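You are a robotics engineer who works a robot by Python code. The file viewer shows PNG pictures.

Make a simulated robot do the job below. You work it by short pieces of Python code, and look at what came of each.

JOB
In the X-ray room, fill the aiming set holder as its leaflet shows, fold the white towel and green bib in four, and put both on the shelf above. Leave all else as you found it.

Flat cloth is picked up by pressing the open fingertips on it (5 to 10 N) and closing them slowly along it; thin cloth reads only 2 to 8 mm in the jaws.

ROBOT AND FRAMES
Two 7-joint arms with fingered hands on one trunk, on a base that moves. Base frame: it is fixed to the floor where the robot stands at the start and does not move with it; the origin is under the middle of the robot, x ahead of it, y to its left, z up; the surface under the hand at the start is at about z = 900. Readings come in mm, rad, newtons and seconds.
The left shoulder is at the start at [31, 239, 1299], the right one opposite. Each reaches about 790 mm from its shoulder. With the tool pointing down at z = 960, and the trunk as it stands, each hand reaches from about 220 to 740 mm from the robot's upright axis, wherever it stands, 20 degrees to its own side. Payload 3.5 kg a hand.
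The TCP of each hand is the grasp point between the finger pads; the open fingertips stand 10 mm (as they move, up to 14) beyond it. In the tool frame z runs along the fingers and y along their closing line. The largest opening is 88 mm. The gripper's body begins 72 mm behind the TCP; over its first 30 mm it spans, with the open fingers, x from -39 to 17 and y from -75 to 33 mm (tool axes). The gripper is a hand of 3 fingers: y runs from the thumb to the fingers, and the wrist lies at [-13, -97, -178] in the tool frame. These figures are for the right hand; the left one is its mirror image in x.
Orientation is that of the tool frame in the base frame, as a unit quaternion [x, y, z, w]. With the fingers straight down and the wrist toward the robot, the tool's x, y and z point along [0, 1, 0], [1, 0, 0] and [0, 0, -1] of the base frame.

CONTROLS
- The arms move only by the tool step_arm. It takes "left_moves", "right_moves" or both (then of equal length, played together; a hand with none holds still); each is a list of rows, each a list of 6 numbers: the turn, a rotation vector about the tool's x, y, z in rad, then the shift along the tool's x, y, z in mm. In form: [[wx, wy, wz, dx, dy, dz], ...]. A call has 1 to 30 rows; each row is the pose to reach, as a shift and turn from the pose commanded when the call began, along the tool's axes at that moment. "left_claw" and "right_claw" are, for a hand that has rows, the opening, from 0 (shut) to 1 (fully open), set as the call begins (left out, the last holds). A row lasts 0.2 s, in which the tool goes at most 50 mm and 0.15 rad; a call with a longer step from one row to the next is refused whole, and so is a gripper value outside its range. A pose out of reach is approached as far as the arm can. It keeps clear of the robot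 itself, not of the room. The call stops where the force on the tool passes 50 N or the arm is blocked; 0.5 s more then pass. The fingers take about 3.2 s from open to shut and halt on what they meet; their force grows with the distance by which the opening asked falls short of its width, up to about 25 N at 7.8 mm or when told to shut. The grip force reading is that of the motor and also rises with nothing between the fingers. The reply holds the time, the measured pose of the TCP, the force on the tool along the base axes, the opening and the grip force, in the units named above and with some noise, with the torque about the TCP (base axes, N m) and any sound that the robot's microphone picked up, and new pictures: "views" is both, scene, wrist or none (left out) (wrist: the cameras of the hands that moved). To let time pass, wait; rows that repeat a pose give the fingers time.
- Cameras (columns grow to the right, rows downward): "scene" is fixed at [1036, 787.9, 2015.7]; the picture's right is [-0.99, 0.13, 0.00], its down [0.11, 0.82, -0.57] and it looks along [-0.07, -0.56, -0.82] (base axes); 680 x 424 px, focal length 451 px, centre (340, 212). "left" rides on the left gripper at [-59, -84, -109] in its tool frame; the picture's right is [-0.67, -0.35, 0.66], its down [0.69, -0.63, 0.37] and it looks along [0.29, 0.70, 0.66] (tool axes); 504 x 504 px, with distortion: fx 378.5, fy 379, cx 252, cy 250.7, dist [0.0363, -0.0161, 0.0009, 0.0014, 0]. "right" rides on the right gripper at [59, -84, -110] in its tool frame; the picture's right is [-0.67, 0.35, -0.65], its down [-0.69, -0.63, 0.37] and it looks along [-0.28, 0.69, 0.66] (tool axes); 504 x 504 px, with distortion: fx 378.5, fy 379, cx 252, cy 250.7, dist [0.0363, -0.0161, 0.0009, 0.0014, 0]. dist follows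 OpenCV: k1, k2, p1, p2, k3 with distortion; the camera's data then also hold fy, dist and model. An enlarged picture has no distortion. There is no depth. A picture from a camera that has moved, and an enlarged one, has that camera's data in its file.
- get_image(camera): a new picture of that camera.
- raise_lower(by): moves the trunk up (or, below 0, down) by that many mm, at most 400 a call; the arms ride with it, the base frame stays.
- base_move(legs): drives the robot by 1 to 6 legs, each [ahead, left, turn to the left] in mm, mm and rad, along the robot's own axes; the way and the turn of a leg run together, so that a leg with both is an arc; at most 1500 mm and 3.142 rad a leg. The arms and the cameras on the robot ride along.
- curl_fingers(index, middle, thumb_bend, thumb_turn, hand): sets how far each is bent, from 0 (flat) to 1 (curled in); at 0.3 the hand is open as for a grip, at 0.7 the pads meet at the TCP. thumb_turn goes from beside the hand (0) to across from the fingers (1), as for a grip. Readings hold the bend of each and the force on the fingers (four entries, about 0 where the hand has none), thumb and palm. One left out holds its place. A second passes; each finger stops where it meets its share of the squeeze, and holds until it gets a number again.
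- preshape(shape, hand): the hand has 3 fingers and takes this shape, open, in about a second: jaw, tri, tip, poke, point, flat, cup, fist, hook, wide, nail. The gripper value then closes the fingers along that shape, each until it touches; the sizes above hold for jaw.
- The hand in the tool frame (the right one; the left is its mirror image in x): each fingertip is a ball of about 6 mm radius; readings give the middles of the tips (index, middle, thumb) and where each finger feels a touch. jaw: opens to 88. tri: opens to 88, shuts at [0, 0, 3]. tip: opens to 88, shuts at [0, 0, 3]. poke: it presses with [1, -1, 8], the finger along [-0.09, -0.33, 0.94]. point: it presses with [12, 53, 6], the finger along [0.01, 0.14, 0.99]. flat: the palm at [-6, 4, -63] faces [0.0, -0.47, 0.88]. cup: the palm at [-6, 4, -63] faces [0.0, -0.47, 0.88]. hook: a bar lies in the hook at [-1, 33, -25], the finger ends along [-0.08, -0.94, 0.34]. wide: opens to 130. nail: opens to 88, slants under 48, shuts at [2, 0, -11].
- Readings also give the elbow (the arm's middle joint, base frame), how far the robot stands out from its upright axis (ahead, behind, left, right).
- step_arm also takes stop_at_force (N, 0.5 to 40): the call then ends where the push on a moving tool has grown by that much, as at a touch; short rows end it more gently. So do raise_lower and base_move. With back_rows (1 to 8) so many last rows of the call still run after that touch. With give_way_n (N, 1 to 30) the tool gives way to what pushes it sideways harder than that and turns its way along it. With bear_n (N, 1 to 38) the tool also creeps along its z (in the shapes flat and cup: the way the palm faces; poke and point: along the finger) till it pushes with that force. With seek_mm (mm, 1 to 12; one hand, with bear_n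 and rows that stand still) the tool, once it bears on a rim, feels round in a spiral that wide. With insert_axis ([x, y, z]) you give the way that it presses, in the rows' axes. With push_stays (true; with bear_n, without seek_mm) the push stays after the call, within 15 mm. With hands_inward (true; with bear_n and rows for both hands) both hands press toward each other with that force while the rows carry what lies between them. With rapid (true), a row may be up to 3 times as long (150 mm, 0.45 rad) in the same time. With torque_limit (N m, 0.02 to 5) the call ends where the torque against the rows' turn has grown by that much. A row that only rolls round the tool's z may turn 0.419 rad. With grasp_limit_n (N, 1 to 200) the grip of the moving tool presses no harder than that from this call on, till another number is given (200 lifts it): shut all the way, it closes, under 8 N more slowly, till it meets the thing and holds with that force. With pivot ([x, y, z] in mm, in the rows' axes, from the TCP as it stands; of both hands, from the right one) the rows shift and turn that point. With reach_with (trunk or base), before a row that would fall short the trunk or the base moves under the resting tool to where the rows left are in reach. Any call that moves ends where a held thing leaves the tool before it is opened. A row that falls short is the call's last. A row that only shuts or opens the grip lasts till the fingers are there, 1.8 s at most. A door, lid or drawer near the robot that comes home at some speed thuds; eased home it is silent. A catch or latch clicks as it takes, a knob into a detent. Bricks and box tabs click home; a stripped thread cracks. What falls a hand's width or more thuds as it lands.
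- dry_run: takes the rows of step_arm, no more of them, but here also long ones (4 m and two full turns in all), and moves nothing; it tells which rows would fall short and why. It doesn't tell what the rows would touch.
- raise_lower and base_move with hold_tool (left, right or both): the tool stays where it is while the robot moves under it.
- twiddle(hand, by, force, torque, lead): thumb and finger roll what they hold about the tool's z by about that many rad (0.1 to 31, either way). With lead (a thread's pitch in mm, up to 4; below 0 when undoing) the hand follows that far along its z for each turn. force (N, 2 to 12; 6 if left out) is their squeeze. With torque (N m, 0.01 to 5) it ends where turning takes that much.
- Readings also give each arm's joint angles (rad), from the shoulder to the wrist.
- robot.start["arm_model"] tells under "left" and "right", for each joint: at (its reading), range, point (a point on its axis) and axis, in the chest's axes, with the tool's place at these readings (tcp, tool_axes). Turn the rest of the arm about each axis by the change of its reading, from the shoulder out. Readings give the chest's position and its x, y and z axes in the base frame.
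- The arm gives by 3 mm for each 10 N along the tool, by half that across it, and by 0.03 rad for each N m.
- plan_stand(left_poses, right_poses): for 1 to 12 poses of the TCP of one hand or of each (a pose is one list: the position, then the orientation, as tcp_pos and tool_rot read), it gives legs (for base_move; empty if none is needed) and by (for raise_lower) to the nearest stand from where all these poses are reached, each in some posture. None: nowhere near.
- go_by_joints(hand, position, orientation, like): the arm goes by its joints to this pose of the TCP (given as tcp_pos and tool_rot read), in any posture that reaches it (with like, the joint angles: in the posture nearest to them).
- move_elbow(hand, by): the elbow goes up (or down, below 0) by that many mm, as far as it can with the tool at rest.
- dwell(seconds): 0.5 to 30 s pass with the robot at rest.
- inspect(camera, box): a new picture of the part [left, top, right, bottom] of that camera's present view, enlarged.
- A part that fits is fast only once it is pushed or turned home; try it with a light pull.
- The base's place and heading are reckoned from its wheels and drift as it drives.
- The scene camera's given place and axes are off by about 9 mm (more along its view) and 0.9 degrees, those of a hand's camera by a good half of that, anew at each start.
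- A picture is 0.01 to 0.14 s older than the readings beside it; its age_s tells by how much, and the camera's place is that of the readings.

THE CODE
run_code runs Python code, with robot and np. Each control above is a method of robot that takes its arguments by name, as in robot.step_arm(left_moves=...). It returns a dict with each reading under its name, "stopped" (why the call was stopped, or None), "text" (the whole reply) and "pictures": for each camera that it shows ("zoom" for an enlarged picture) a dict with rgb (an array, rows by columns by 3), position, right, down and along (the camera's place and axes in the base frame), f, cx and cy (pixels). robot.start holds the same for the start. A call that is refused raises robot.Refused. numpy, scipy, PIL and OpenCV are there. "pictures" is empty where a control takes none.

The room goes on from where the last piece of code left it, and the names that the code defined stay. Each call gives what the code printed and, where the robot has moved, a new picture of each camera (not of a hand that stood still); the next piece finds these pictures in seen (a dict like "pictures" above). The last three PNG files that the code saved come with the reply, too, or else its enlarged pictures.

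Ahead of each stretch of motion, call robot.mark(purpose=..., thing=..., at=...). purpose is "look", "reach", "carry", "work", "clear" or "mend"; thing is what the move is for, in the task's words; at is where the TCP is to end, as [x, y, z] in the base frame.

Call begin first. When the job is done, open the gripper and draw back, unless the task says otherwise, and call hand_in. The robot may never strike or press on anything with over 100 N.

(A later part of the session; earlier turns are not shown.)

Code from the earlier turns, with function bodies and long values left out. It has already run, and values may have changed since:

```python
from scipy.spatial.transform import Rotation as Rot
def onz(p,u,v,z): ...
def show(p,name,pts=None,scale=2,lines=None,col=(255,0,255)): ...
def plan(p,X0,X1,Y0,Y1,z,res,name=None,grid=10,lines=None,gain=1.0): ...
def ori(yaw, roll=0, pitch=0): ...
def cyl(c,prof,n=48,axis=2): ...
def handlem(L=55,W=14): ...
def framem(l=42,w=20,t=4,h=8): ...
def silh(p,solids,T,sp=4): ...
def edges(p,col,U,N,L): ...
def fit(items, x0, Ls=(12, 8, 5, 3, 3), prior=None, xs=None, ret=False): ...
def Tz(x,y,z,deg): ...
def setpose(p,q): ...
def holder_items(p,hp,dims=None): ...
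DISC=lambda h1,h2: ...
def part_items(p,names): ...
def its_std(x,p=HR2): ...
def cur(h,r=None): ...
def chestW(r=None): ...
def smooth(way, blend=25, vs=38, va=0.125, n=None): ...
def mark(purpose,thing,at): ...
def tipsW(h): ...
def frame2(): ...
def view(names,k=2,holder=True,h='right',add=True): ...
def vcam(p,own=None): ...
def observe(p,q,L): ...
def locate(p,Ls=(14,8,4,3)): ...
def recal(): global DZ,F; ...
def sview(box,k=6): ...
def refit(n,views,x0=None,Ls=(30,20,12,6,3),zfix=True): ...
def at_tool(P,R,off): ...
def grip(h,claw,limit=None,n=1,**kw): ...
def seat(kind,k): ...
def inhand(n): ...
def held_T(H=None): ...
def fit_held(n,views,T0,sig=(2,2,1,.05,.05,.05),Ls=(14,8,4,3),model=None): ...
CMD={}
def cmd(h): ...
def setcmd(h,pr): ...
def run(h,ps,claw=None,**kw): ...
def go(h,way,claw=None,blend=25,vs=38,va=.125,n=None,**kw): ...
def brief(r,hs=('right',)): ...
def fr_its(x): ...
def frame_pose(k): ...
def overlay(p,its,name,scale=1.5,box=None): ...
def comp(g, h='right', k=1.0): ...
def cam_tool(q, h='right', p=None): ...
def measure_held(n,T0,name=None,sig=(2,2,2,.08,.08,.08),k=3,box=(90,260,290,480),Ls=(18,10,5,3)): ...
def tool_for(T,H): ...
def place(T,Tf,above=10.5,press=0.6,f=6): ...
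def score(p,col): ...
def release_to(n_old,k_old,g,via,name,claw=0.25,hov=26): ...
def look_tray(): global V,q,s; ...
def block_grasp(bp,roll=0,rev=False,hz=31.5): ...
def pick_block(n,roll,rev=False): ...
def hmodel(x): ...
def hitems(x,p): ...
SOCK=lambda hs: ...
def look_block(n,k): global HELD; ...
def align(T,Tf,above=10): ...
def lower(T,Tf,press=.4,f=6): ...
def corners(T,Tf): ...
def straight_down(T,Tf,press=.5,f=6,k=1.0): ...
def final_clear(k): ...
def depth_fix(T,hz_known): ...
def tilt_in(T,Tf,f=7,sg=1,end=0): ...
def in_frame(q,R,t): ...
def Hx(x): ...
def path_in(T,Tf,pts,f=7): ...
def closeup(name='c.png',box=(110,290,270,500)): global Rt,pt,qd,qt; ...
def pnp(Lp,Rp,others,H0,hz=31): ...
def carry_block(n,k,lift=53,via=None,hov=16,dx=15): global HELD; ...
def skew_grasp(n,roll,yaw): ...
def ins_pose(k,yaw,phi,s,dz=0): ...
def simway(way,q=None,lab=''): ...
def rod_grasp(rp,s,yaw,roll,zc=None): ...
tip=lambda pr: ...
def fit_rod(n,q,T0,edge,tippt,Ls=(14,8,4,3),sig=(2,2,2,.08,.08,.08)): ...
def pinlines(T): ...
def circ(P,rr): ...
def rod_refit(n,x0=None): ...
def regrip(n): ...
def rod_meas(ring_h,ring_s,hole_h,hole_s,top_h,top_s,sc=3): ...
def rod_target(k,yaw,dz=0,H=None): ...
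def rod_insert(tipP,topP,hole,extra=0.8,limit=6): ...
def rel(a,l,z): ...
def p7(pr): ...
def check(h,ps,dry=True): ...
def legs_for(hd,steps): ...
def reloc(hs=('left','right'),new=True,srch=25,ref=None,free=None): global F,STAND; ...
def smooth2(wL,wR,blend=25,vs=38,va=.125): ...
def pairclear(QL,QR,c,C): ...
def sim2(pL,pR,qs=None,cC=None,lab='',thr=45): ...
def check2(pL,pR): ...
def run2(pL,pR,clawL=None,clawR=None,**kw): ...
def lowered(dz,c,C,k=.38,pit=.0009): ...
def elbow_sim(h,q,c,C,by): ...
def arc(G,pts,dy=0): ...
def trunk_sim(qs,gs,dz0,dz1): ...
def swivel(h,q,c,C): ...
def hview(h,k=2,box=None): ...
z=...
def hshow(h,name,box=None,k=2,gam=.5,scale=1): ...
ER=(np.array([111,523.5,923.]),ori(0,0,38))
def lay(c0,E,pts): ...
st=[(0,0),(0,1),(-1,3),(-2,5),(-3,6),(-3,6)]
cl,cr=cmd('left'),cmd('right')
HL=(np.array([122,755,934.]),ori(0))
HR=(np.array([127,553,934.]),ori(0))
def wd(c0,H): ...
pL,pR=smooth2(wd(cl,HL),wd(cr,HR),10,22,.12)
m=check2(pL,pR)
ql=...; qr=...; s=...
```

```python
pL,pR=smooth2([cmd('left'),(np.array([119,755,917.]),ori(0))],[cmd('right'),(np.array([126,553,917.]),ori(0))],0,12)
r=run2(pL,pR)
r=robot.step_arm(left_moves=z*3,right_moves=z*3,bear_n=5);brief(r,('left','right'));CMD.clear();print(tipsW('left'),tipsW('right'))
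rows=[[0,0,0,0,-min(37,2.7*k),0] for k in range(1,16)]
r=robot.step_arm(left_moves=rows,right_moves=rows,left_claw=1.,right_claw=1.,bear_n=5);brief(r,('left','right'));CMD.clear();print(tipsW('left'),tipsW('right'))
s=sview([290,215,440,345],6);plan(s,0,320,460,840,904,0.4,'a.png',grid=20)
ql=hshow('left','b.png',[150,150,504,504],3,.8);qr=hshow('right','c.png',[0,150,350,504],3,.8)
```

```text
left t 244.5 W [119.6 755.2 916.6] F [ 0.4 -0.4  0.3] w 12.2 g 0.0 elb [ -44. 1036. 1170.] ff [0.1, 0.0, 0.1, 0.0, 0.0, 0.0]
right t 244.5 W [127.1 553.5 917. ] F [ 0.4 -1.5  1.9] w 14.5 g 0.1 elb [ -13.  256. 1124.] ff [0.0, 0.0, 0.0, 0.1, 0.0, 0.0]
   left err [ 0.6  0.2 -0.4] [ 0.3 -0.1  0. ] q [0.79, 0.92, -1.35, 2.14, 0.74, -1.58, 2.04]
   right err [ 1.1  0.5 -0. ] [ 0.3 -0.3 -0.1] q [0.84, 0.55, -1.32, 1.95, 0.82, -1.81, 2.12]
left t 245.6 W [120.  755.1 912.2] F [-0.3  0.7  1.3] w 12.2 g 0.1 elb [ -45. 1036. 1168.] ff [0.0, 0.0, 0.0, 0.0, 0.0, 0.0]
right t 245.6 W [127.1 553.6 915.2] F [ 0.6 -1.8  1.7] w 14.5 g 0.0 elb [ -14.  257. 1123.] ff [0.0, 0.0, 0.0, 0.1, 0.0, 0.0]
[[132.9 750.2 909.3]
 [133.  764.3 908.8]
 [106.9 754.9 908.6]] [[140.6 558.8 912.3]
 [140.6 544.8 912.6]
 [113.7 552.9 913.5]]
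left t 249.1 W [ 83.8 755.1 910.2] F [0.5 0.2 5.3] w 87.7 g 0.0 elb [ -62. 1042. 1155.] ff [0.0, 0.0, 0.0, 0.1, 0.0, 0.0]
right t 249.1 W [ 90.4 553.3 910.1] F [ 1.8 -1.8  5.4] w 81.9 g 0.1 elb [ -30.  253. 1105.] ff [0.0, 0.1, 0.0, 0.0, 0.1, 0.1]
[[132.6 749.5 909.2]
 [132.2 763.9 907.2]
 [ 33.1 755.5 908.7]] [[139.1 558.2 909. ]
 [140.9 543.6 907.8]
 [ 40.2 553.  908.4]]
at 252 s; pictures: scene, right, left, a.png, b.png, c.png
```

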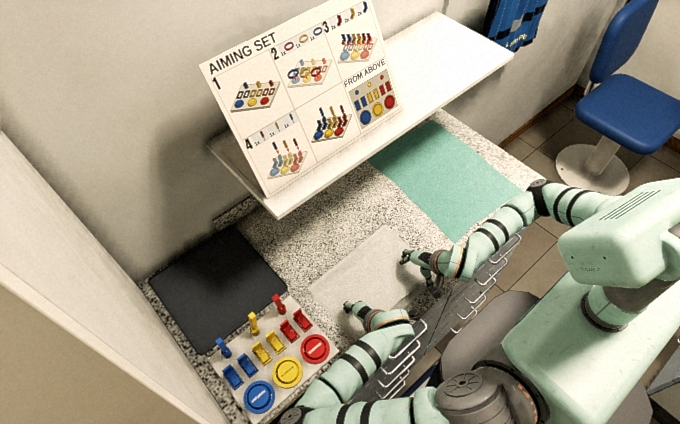

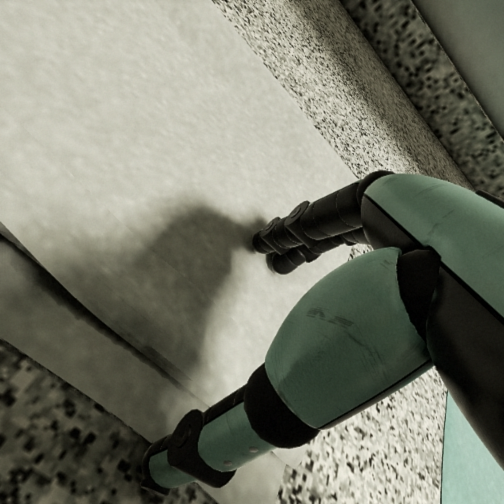

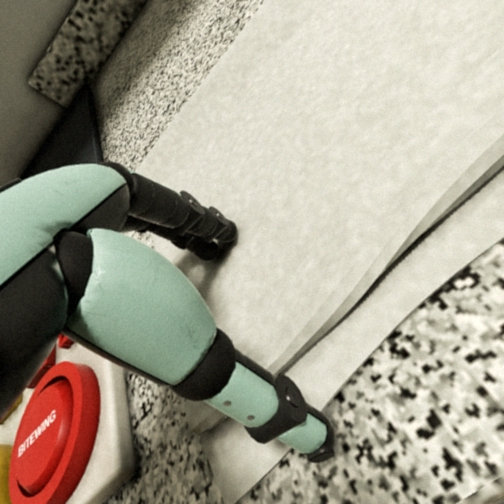

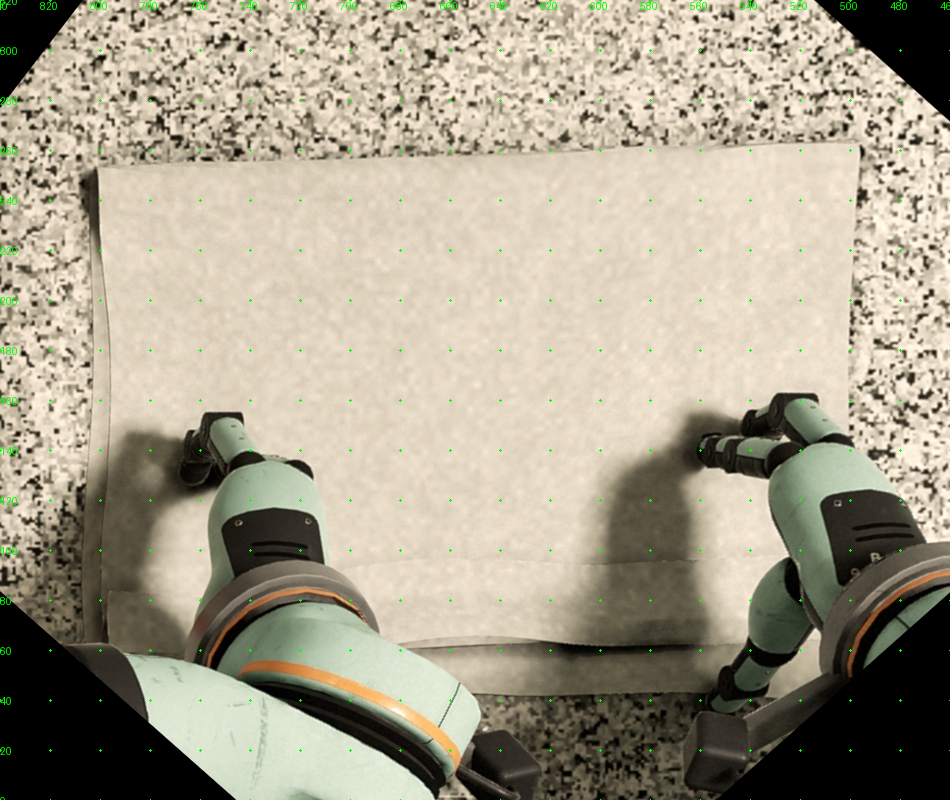

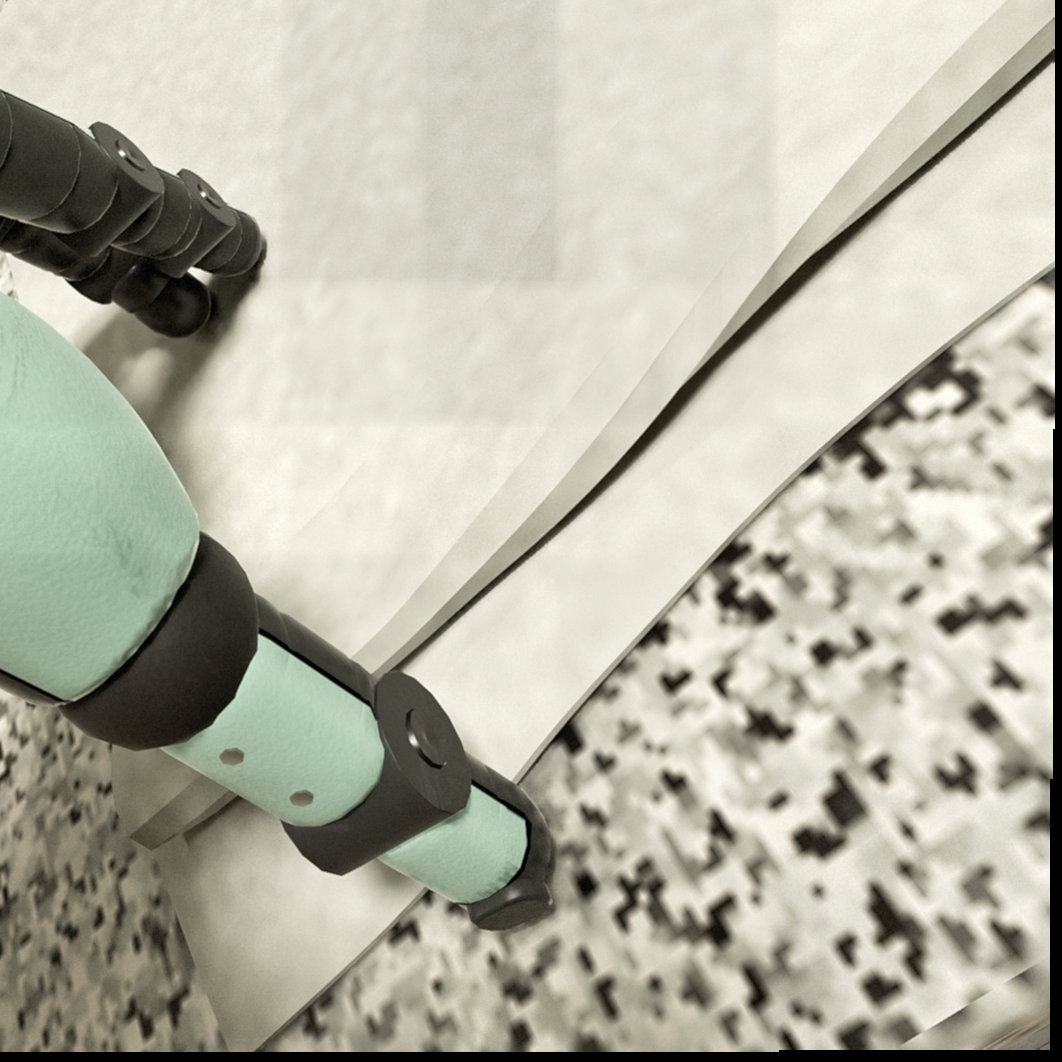

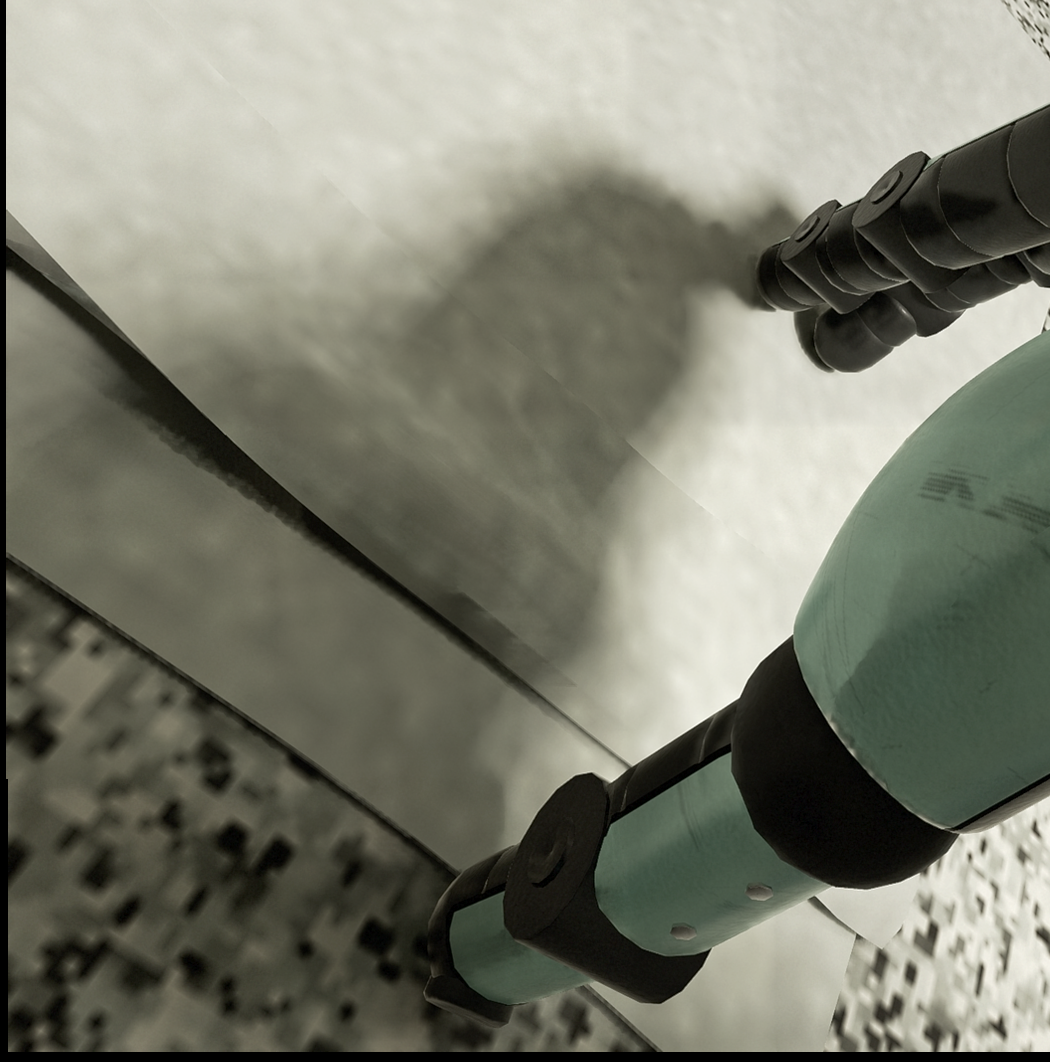

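```python
cl,cr=cur('left'),cur('right')
def slide(c0,d,pt0,pt1,n):
    ft=c0[0]+c0[1]@[0,49,8];out=[]
    for u in np.linspace(0,1,n+1)[1:]:
        u=u*u*(3-2*u)*.5+u*.5
        R=ori(0,0,pt0+(pt1-pt0)*u);out.append(at_tool(ft+np.array([d[0],d[1],0])*u,R,[0,49,8]))
    return out
for pt1 in (0,-10,-18):
    pL,pR=slide(cl,(-110,0),0,pt1,10),slide(cr,(-110,0),0,pt1,10);print(pt1,check2(pL,pR))
s=sview([330,260,530,424],4);show(s,'a.png',scale=1.3)
```

```text
left err 0.4 {} margins [1.64 1.33 1.1  0.09 2.19 0.91 0.72] elbow [-115. 1053. 1120.]
 right err 0.4 {} margins [1.69 0.89 1.14 0.3  2.07 0.57 0.6 ] elbow [ -90.  256. 1056.]
 pair 26
dry: ['every row is in reach']
0 26
 left err 0.3 {} margins [1.76 1.34 1.16 0.09 2.02 0.95 0.74] elbow [ -89. 1054. 1142.]
 right err 0.4 {} margins [1.76 0.9  1.23 0.31 1.83 0.57 0.6 ] elbow [ -69.  256. 1070.]
 pair 26
dry: ['every row is in reach']
-10 26
 left err 0.4 {} margins [1.85 1.34 1.2  0.13 1.79 1.02 0.79] elbow [ -69. 1053. 1162.]
 right err 0.4 {} margins [1.84 0.92 1.24 0.34 1.62 0.62 0.62] elbow [ -48.  256. 1088.]
 pair 26
dry: ['every row is in reach']
-18 26
at 254 s; pictures: scene, a.png
```

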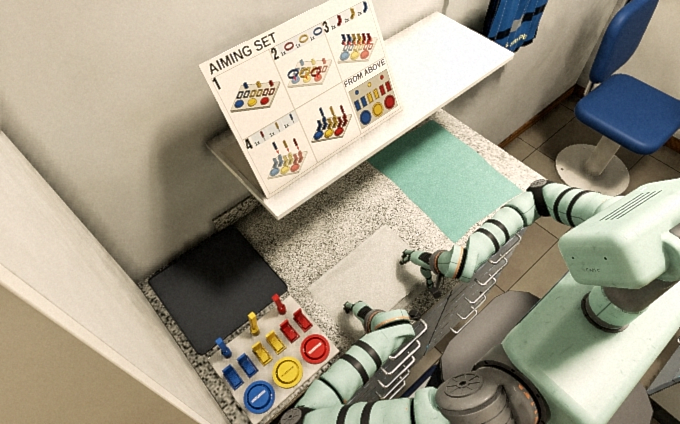

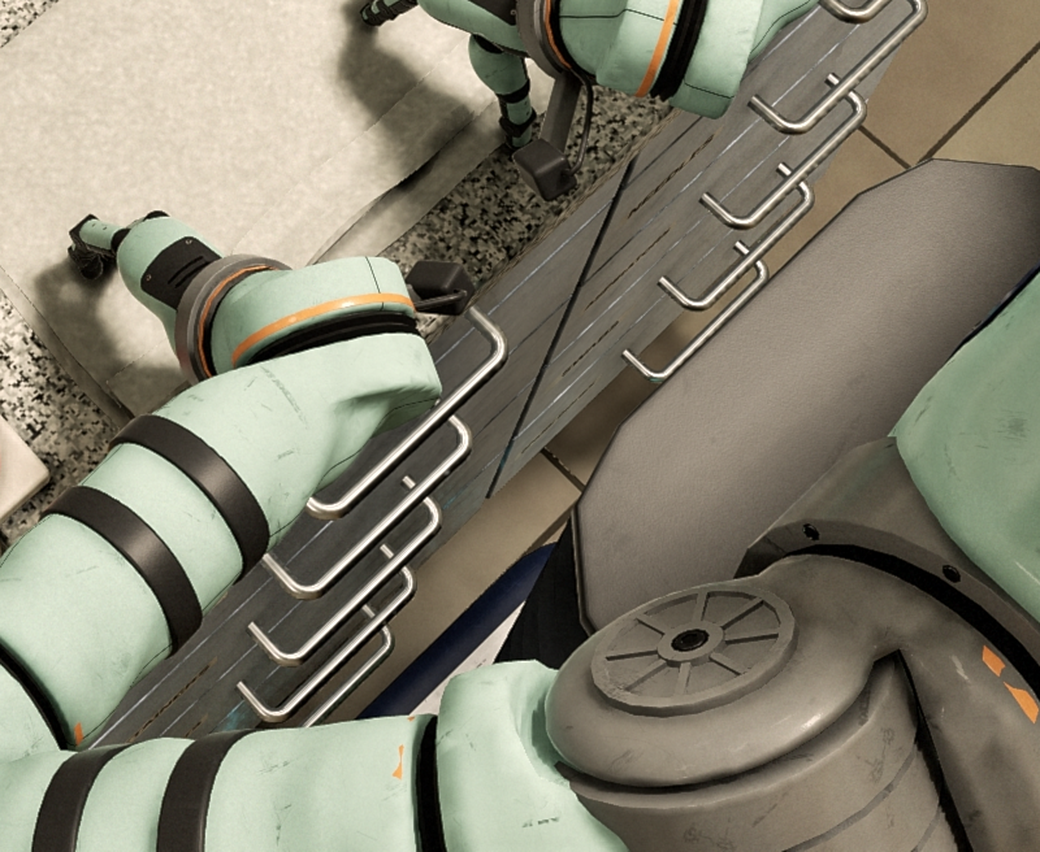

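```python
def slide2(c0,d,pt1,n):
    ft=c0[0]+c0[1]@[0,49,8];out=[]
    for k,u in enumerate(np.linspace(0,1,n+1)[1:]):
        u=u*u*(3-2*u)*.5+u*.5
        out.append(at_tool(ft+np.array([d[0],d[1],0])*u,ori(0,0,pt1*min(1,(k+1)/3)),[0,49,8]))
    return out
pL,pR=slide2(cl,(-110,0),-8,12),slide2(cr,(-110,0),-8,12)
mark('mend','white towel',pR[-1][0])
r=run2(pL,pR,bear_n=4);print(tipsW('left'),tipsW('right'))
s=sview([290,215,470,400],5);show(s,'a.png',scale=1.3)
ql=hshow('left','b.png',None,2,.8);qr=hshow('right','c.png',None,2,.8)
```

```text
left t 257.0 W [-24.8 755.2 918.2] F [0.6 0.6 0.1] w 87.4 g 0.0 elb [ -94. 1054. 1138.] ff [0.0, 0.1, 0.0, 0.1, 0.0, 0.0]
right t 257.0 W [-17.5 553.8 920.3] F [ 2.7 -1.2  0.2] w 81.4 g 0.0 elb [ -68.  257. 1070.] ff [0.0, 0.0, 0.0, 0.0, 0.0, 0.1]
   left err [-0.3  0.   0.5] [-0.2  0.8  0.1] q [0.58, 0.95, -1.4, 2.48, 0.8, -1.93, 2.26]
   right err [0.4 0.5 2.7] [0.  0.7 0. ] q [0.61, 0.5, -1.35, 2.27, 1.02, -2.32, 2.43]
[[ 24.4 750.2 908.1]
 [ 24.7 763.5 907.5]
 [-75.  755.5 925.3]] [[ 30.4 558.7 911. ]
 [ 31.8 544.8 909.9]
 [-67.2 553.6 927. ]]
at 260 s; pictures: scene, right, left, a.png, b.png, c.png
```

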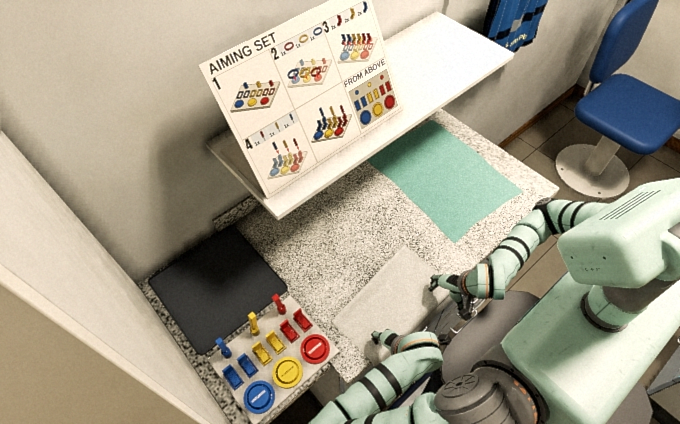

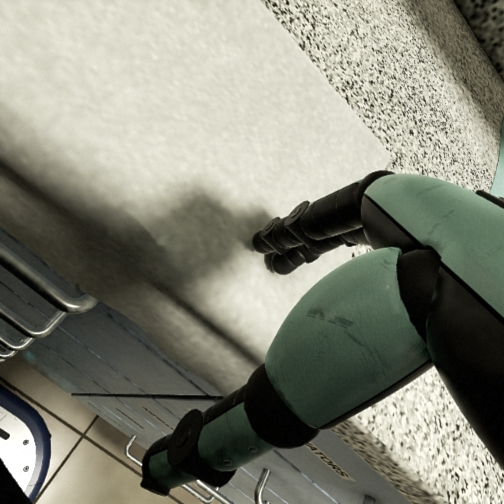

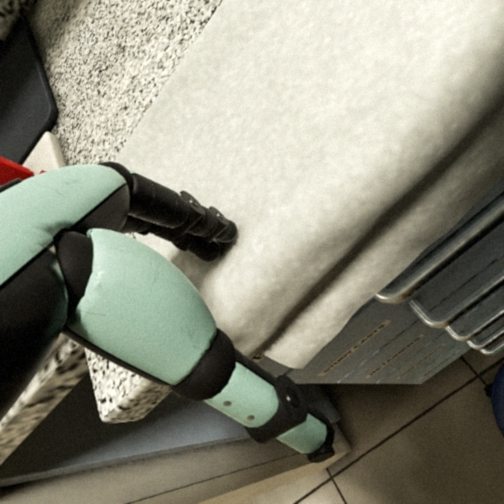

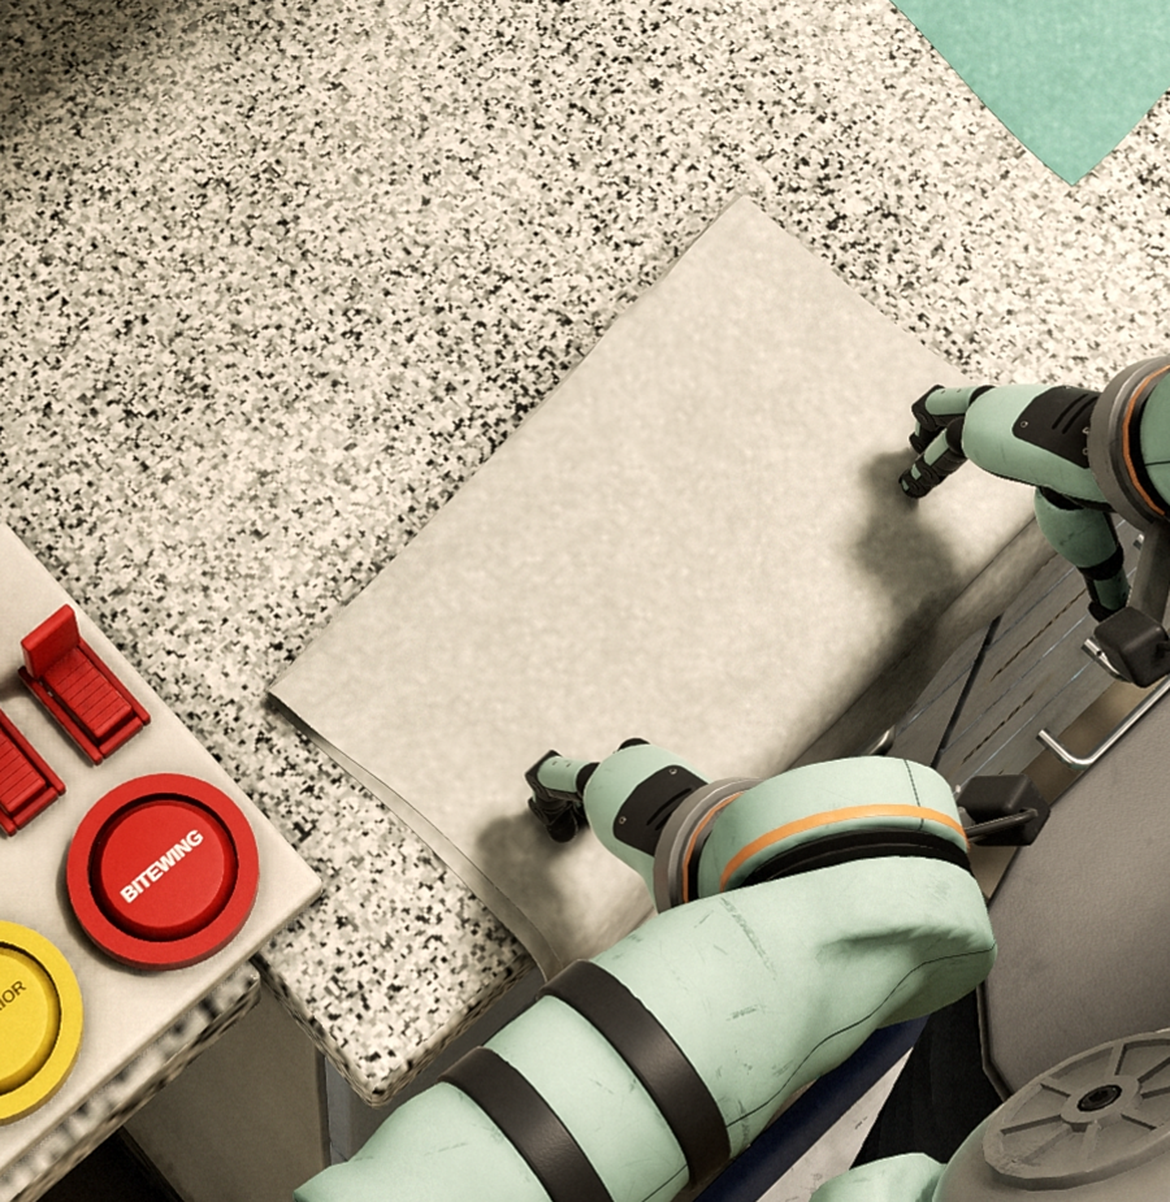

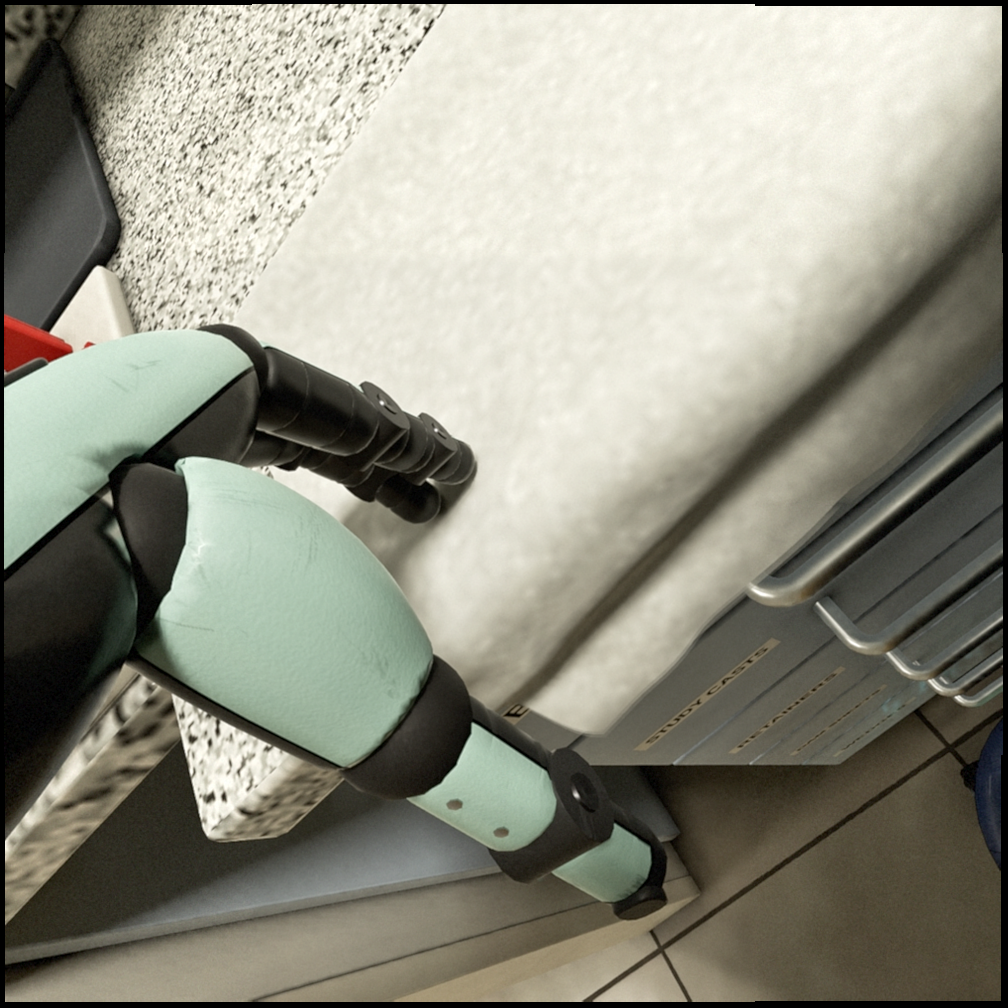

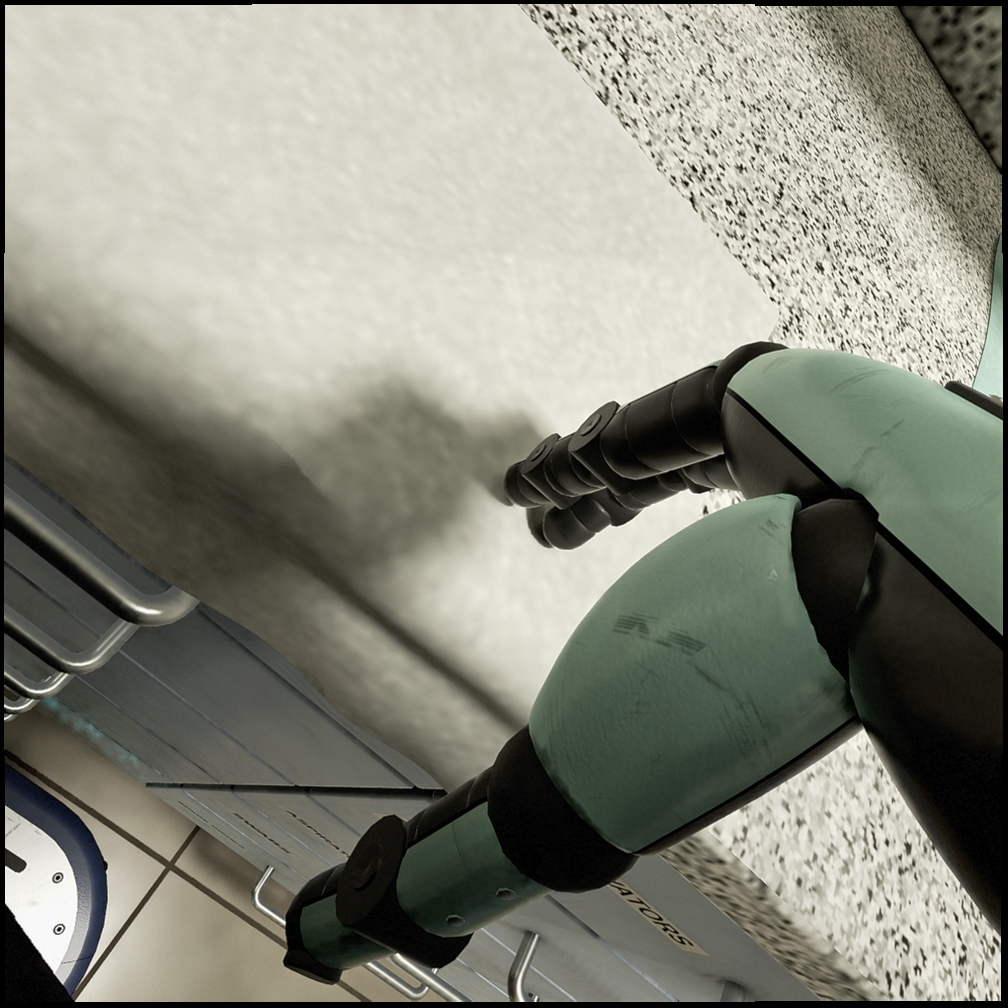

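```python
s=sview([290,215,470,400],4);plan(s,-60,220,460,840,904,0.4,'a.png',grid=20)
cl,cr=cur('left'),cur('right')
def ease(u): u=np.clip(u,0,1);return u*u*(3-2*u)*.6+u*.4
def slide_turn(cl,cr,d1,d2,ang,hand_ang,n1,n2,pt=-8,ov=3,off=(0,49,8)):
    fl,fr=[c0[0]+c0[1]@np.array(off) for c0 in(cl,cr)];m=(fl+fr)/2;out=([],[]);n=n1+n2-ov
    y0=[np.degrees(np.arctan2(c0[1][1,1],c0[1][0,1])) for c0 in(cl,cr)]
    for k in range(1,n+1):
        u=ease(k/n1) if n1 else 0;v=ease((k-(n1-ov))/n2);Rz=Rot.from_euler('z',ang*v,degrees=True).as_matrix()
        for o,f,y in zip(out,(fl,fr),y0):
            o.append(at_tool(m+np.r_[d1,0]*u+np.r_[d2,0]*v+Rz@(f-m),ori(y+hand_ang*v,0,pt),off))
    return out
for ang,ha in((-90,-70),(-90,-55),(90,70)):
    pL,pR=slide_turn(cl,cr,(130,-20),(35,-20),ang,ha,11,19);print(ang,ha,len(pL),check2(pL,pR))
```

```text
left err 0.4 {} margins [1.74 0.89 1.17 0.1  0.99 0.95 0.75] elbow [  45.  900. 1194.]
 right err 54.2 {} margins [1.42 0.05 1.22 0.31 1.56 0.05 0.05] elbow [-163.  485. 1032.]
 pair 25
dry: ["right hand would fall short: row 21, 22, 23, 24, 25, 26, 27 (row 21: the arm would meet the robot's body; short by 13.0 mm and 0.105 rad; another posture of the arm reaches the last pose; with reach_with the robot looks for a place from which the rows are in reach)"]
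-90 -70 27 -1
 left err 0.4 {} margins [1.74 0.95 1.17 0.1  1.28 0.95 0.75] elbow [  42.  916. 1197.]
 right err 0.4 {} margins [1.45 0.08 1.22 0.31 1.58 0.05 0.09] elbow [-155.  480. 1032.]
 pair 25
dry: ['right hand would fall short: row 21, 22, 23, 24, 25, 26, 27 (row 21: joint 6, 7 at its end (1 is at the shoulder); short by 10.0 mm and 0.07 rad; the last pose is in reach with the trunk moved by -50.0 mm; with reach_with the robot looks for a place from which the rows are in reach)']
-90 -55 27 -1
 left err 32.4 {} margins [1.35 0.05 1.17 0.1  1.6  0.05 0.05] elbow [-166.  716. 1029.]
 right err 0.4 {} margins [1.77 0.76 1.22 0.31 1.09 0.59 0.6 ] elbow [  41.  335. 1182.]
 pair 26
dry: ["left hand would fall short: row 22, 23, 24, 25, 26, 27 (row 22: the arm would meet the robot's body; short by 15.0 mm and 0.087 rad; another posture of the arm reaches the last pose; with reach_with the robot looks for a place from which the rows are in reach)"]
90 70 27 -1
at 263 s; pictures: scene, a.png
```

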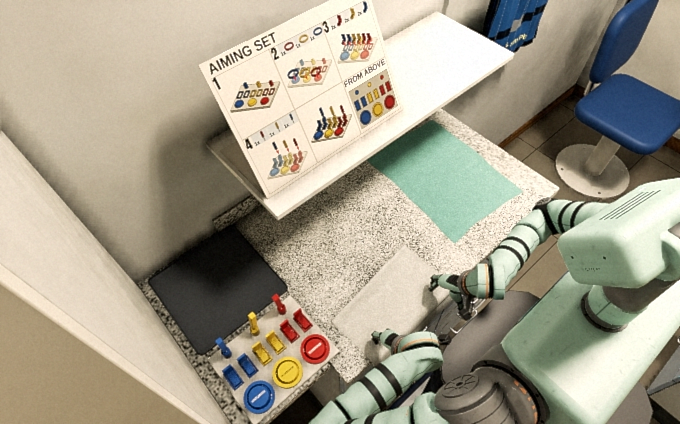

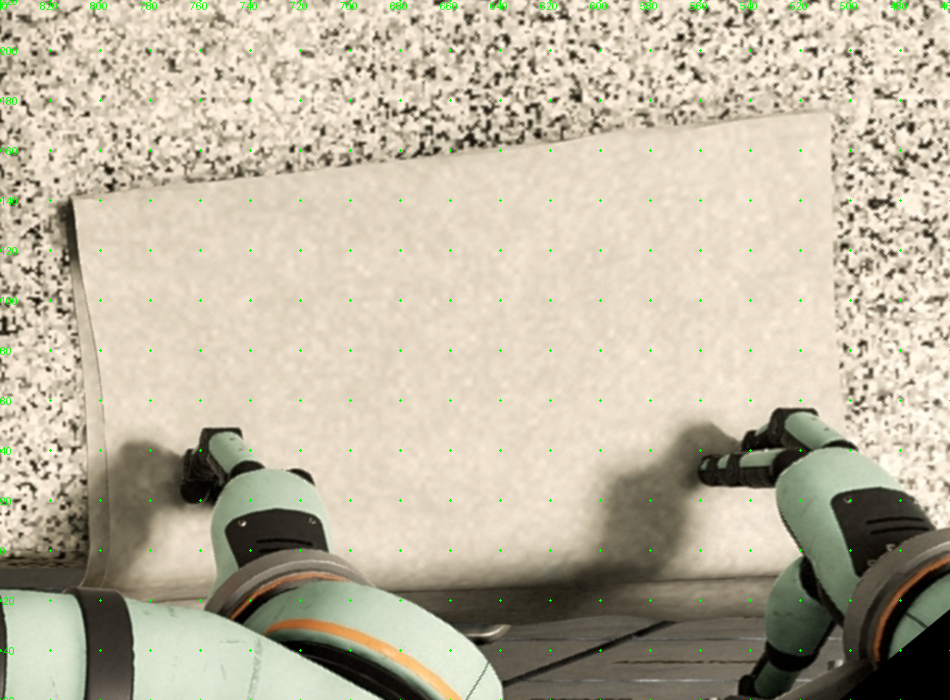

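```python
def slide_turn(cl,cr,d1,d2,ang,has,n1,n2,pt=-8,ov=3,rl=6,pt0=-8):
    offs=(np.array([9,49,8.]),np.array([-9,49,8.]))
    fl,fr=[c0[0]+c0[1]@o for c0,o in zip((cl,cr),offs)];m=(fl+fr)/2;out=([],[]);n=n1+n2-ov
    y0=[np.degrees(np.arctan2(c0[1][1,1],c0[1][0,1])) for c0 in(cl,cr)]
    for k in range(1,n+1):
        u=ease(k/n1) if n1 else 0;v=ease((k-(n1-ov))/n2);Rz=Rot.from_euler('z',ang*v,degrees=True).as_matrix();w=min(1,k/5)
        for o,f,y,ha,off,sg in zip(out,(fl,fr),y0,has,offs,(-1,1)):
            o.append(at_tool(m+np.r_[d1,0]*u+np.r_[d2,0]*v+Rz@(f-m),ori(y+ha*v,sg*rl*w,pt0+(pt-pt0)*w),off))
    return out
for has in((-65,-25),(-65,-35),(-50,-15)):
    pL,pR=slide_turn(cl,cr,(135,-20),(35,-22),-96,has,11,19);print(has,len(pL),check2(pL,pR))
```

```text
left err 0.0 {} margins [1.74 0.81 1.15 0.1  0.88 0.99 0.76] elbow [  49.  873. 1193.]
 right err 0.4 {} margins [1.78 0.54 1.21 0.3  1.79 0.41 0.21] elbow [ -57.  366. 1057.]
 pair 32
dry: ['every row is in reach']
(-65, -25) 27 32
 left err 0.0 {} margins [1.74 0.81 1.15 0.1  0.88 0.99 0.76] elbow [  49.  873. 1193.]
 right err 0.2 {} margins [1.73 0.43 1.21 0.3  1.74 0.24 0.06] elbow [ -80.  393. 1043.]
 pair 32
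dry: ['every row is in reach']
(-65, -35) 27 32
 left err 0.2 {} margins [1.74 0.88 1.17 0.1  1.16 0.99 0.76] elbow [  46.  895. 1195.]
 right err 0.4 {} margins [1.78 0.63 1.21 0.3  1.84 0.58 0.4 ] elbow [ -44.  343. 1067.]
 pair 32
dry: ['every row is in reach']
(-50, -15) 27 32
at 265 s; pictures: scene
```

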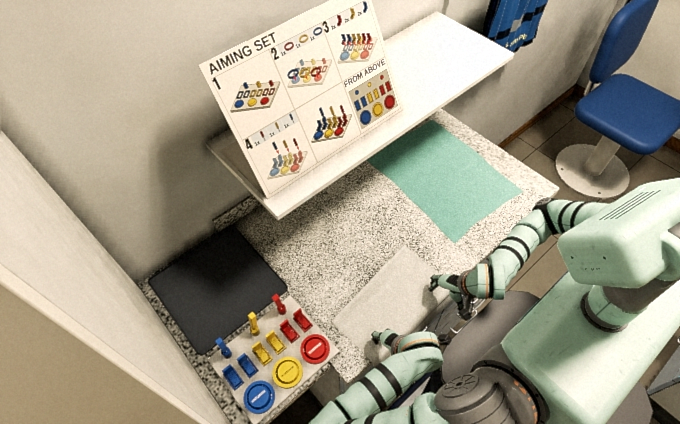

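```python
pL,pR=slide_turn(cl,cr,(135,-20),(35,-22),-96,(-55,-20),11,19)
pL=[cl]*3+pL;pR=[cr]*3+pR
mark('work','white towel',pR[-1][0])
r=run2(pL,pR,bear_n=6);print(tipsW('left'),tipsW('right'))
s=sview([280,180,480,380],4);plan(s,-20,420,380,840,904,0.45,'a.png',grid=20)
ql=hshow('left','b.png',None,2,.8);qr=hshow('right','c.png',None,2,.8)
```

```text
left t 271.8 W [272.4 638.7 917.5] F [-1.2  2.7  8.8] w 88.1 g 0.2 elb [  44.  894. 1188.] ff [0.0, 0.2, 0.0, 0.0, 0.0, 0.0]
right t 271.8 W [ 43.5 643.1 919.3] F [ 0.9 -2.6  2. ] w 81.9 g 0.0 elb [ -68.  358. 1048.] ff [0.1, 0.0, 0.0, 0.0, 0.0, 0.1]
   left err [ 0.1 -0.5 -0.9] [-0.7 -0.5  0.1] q [1.12, 0.47, -1.26, 1.05, 1.75, -0.95, 0.01]
   right err [-1.1 -0.5 -1.2] [-0.4  0.1 -0.1] q [0.61, 0.15, -1.19, 1.88, 0.99, -2.41, 2.64]
[[295.8 595.2 910. ]
 [308.2 604.  906.9]
 [244.2 679.3 922.7]] [[ 90.5 632.  911.2]
 [ 87.1 618.6 908.7]
 [ -3.6 659.4 925.3]]
at 275 s; pictures: scene, right, left, a.png, b.png, c.png
```

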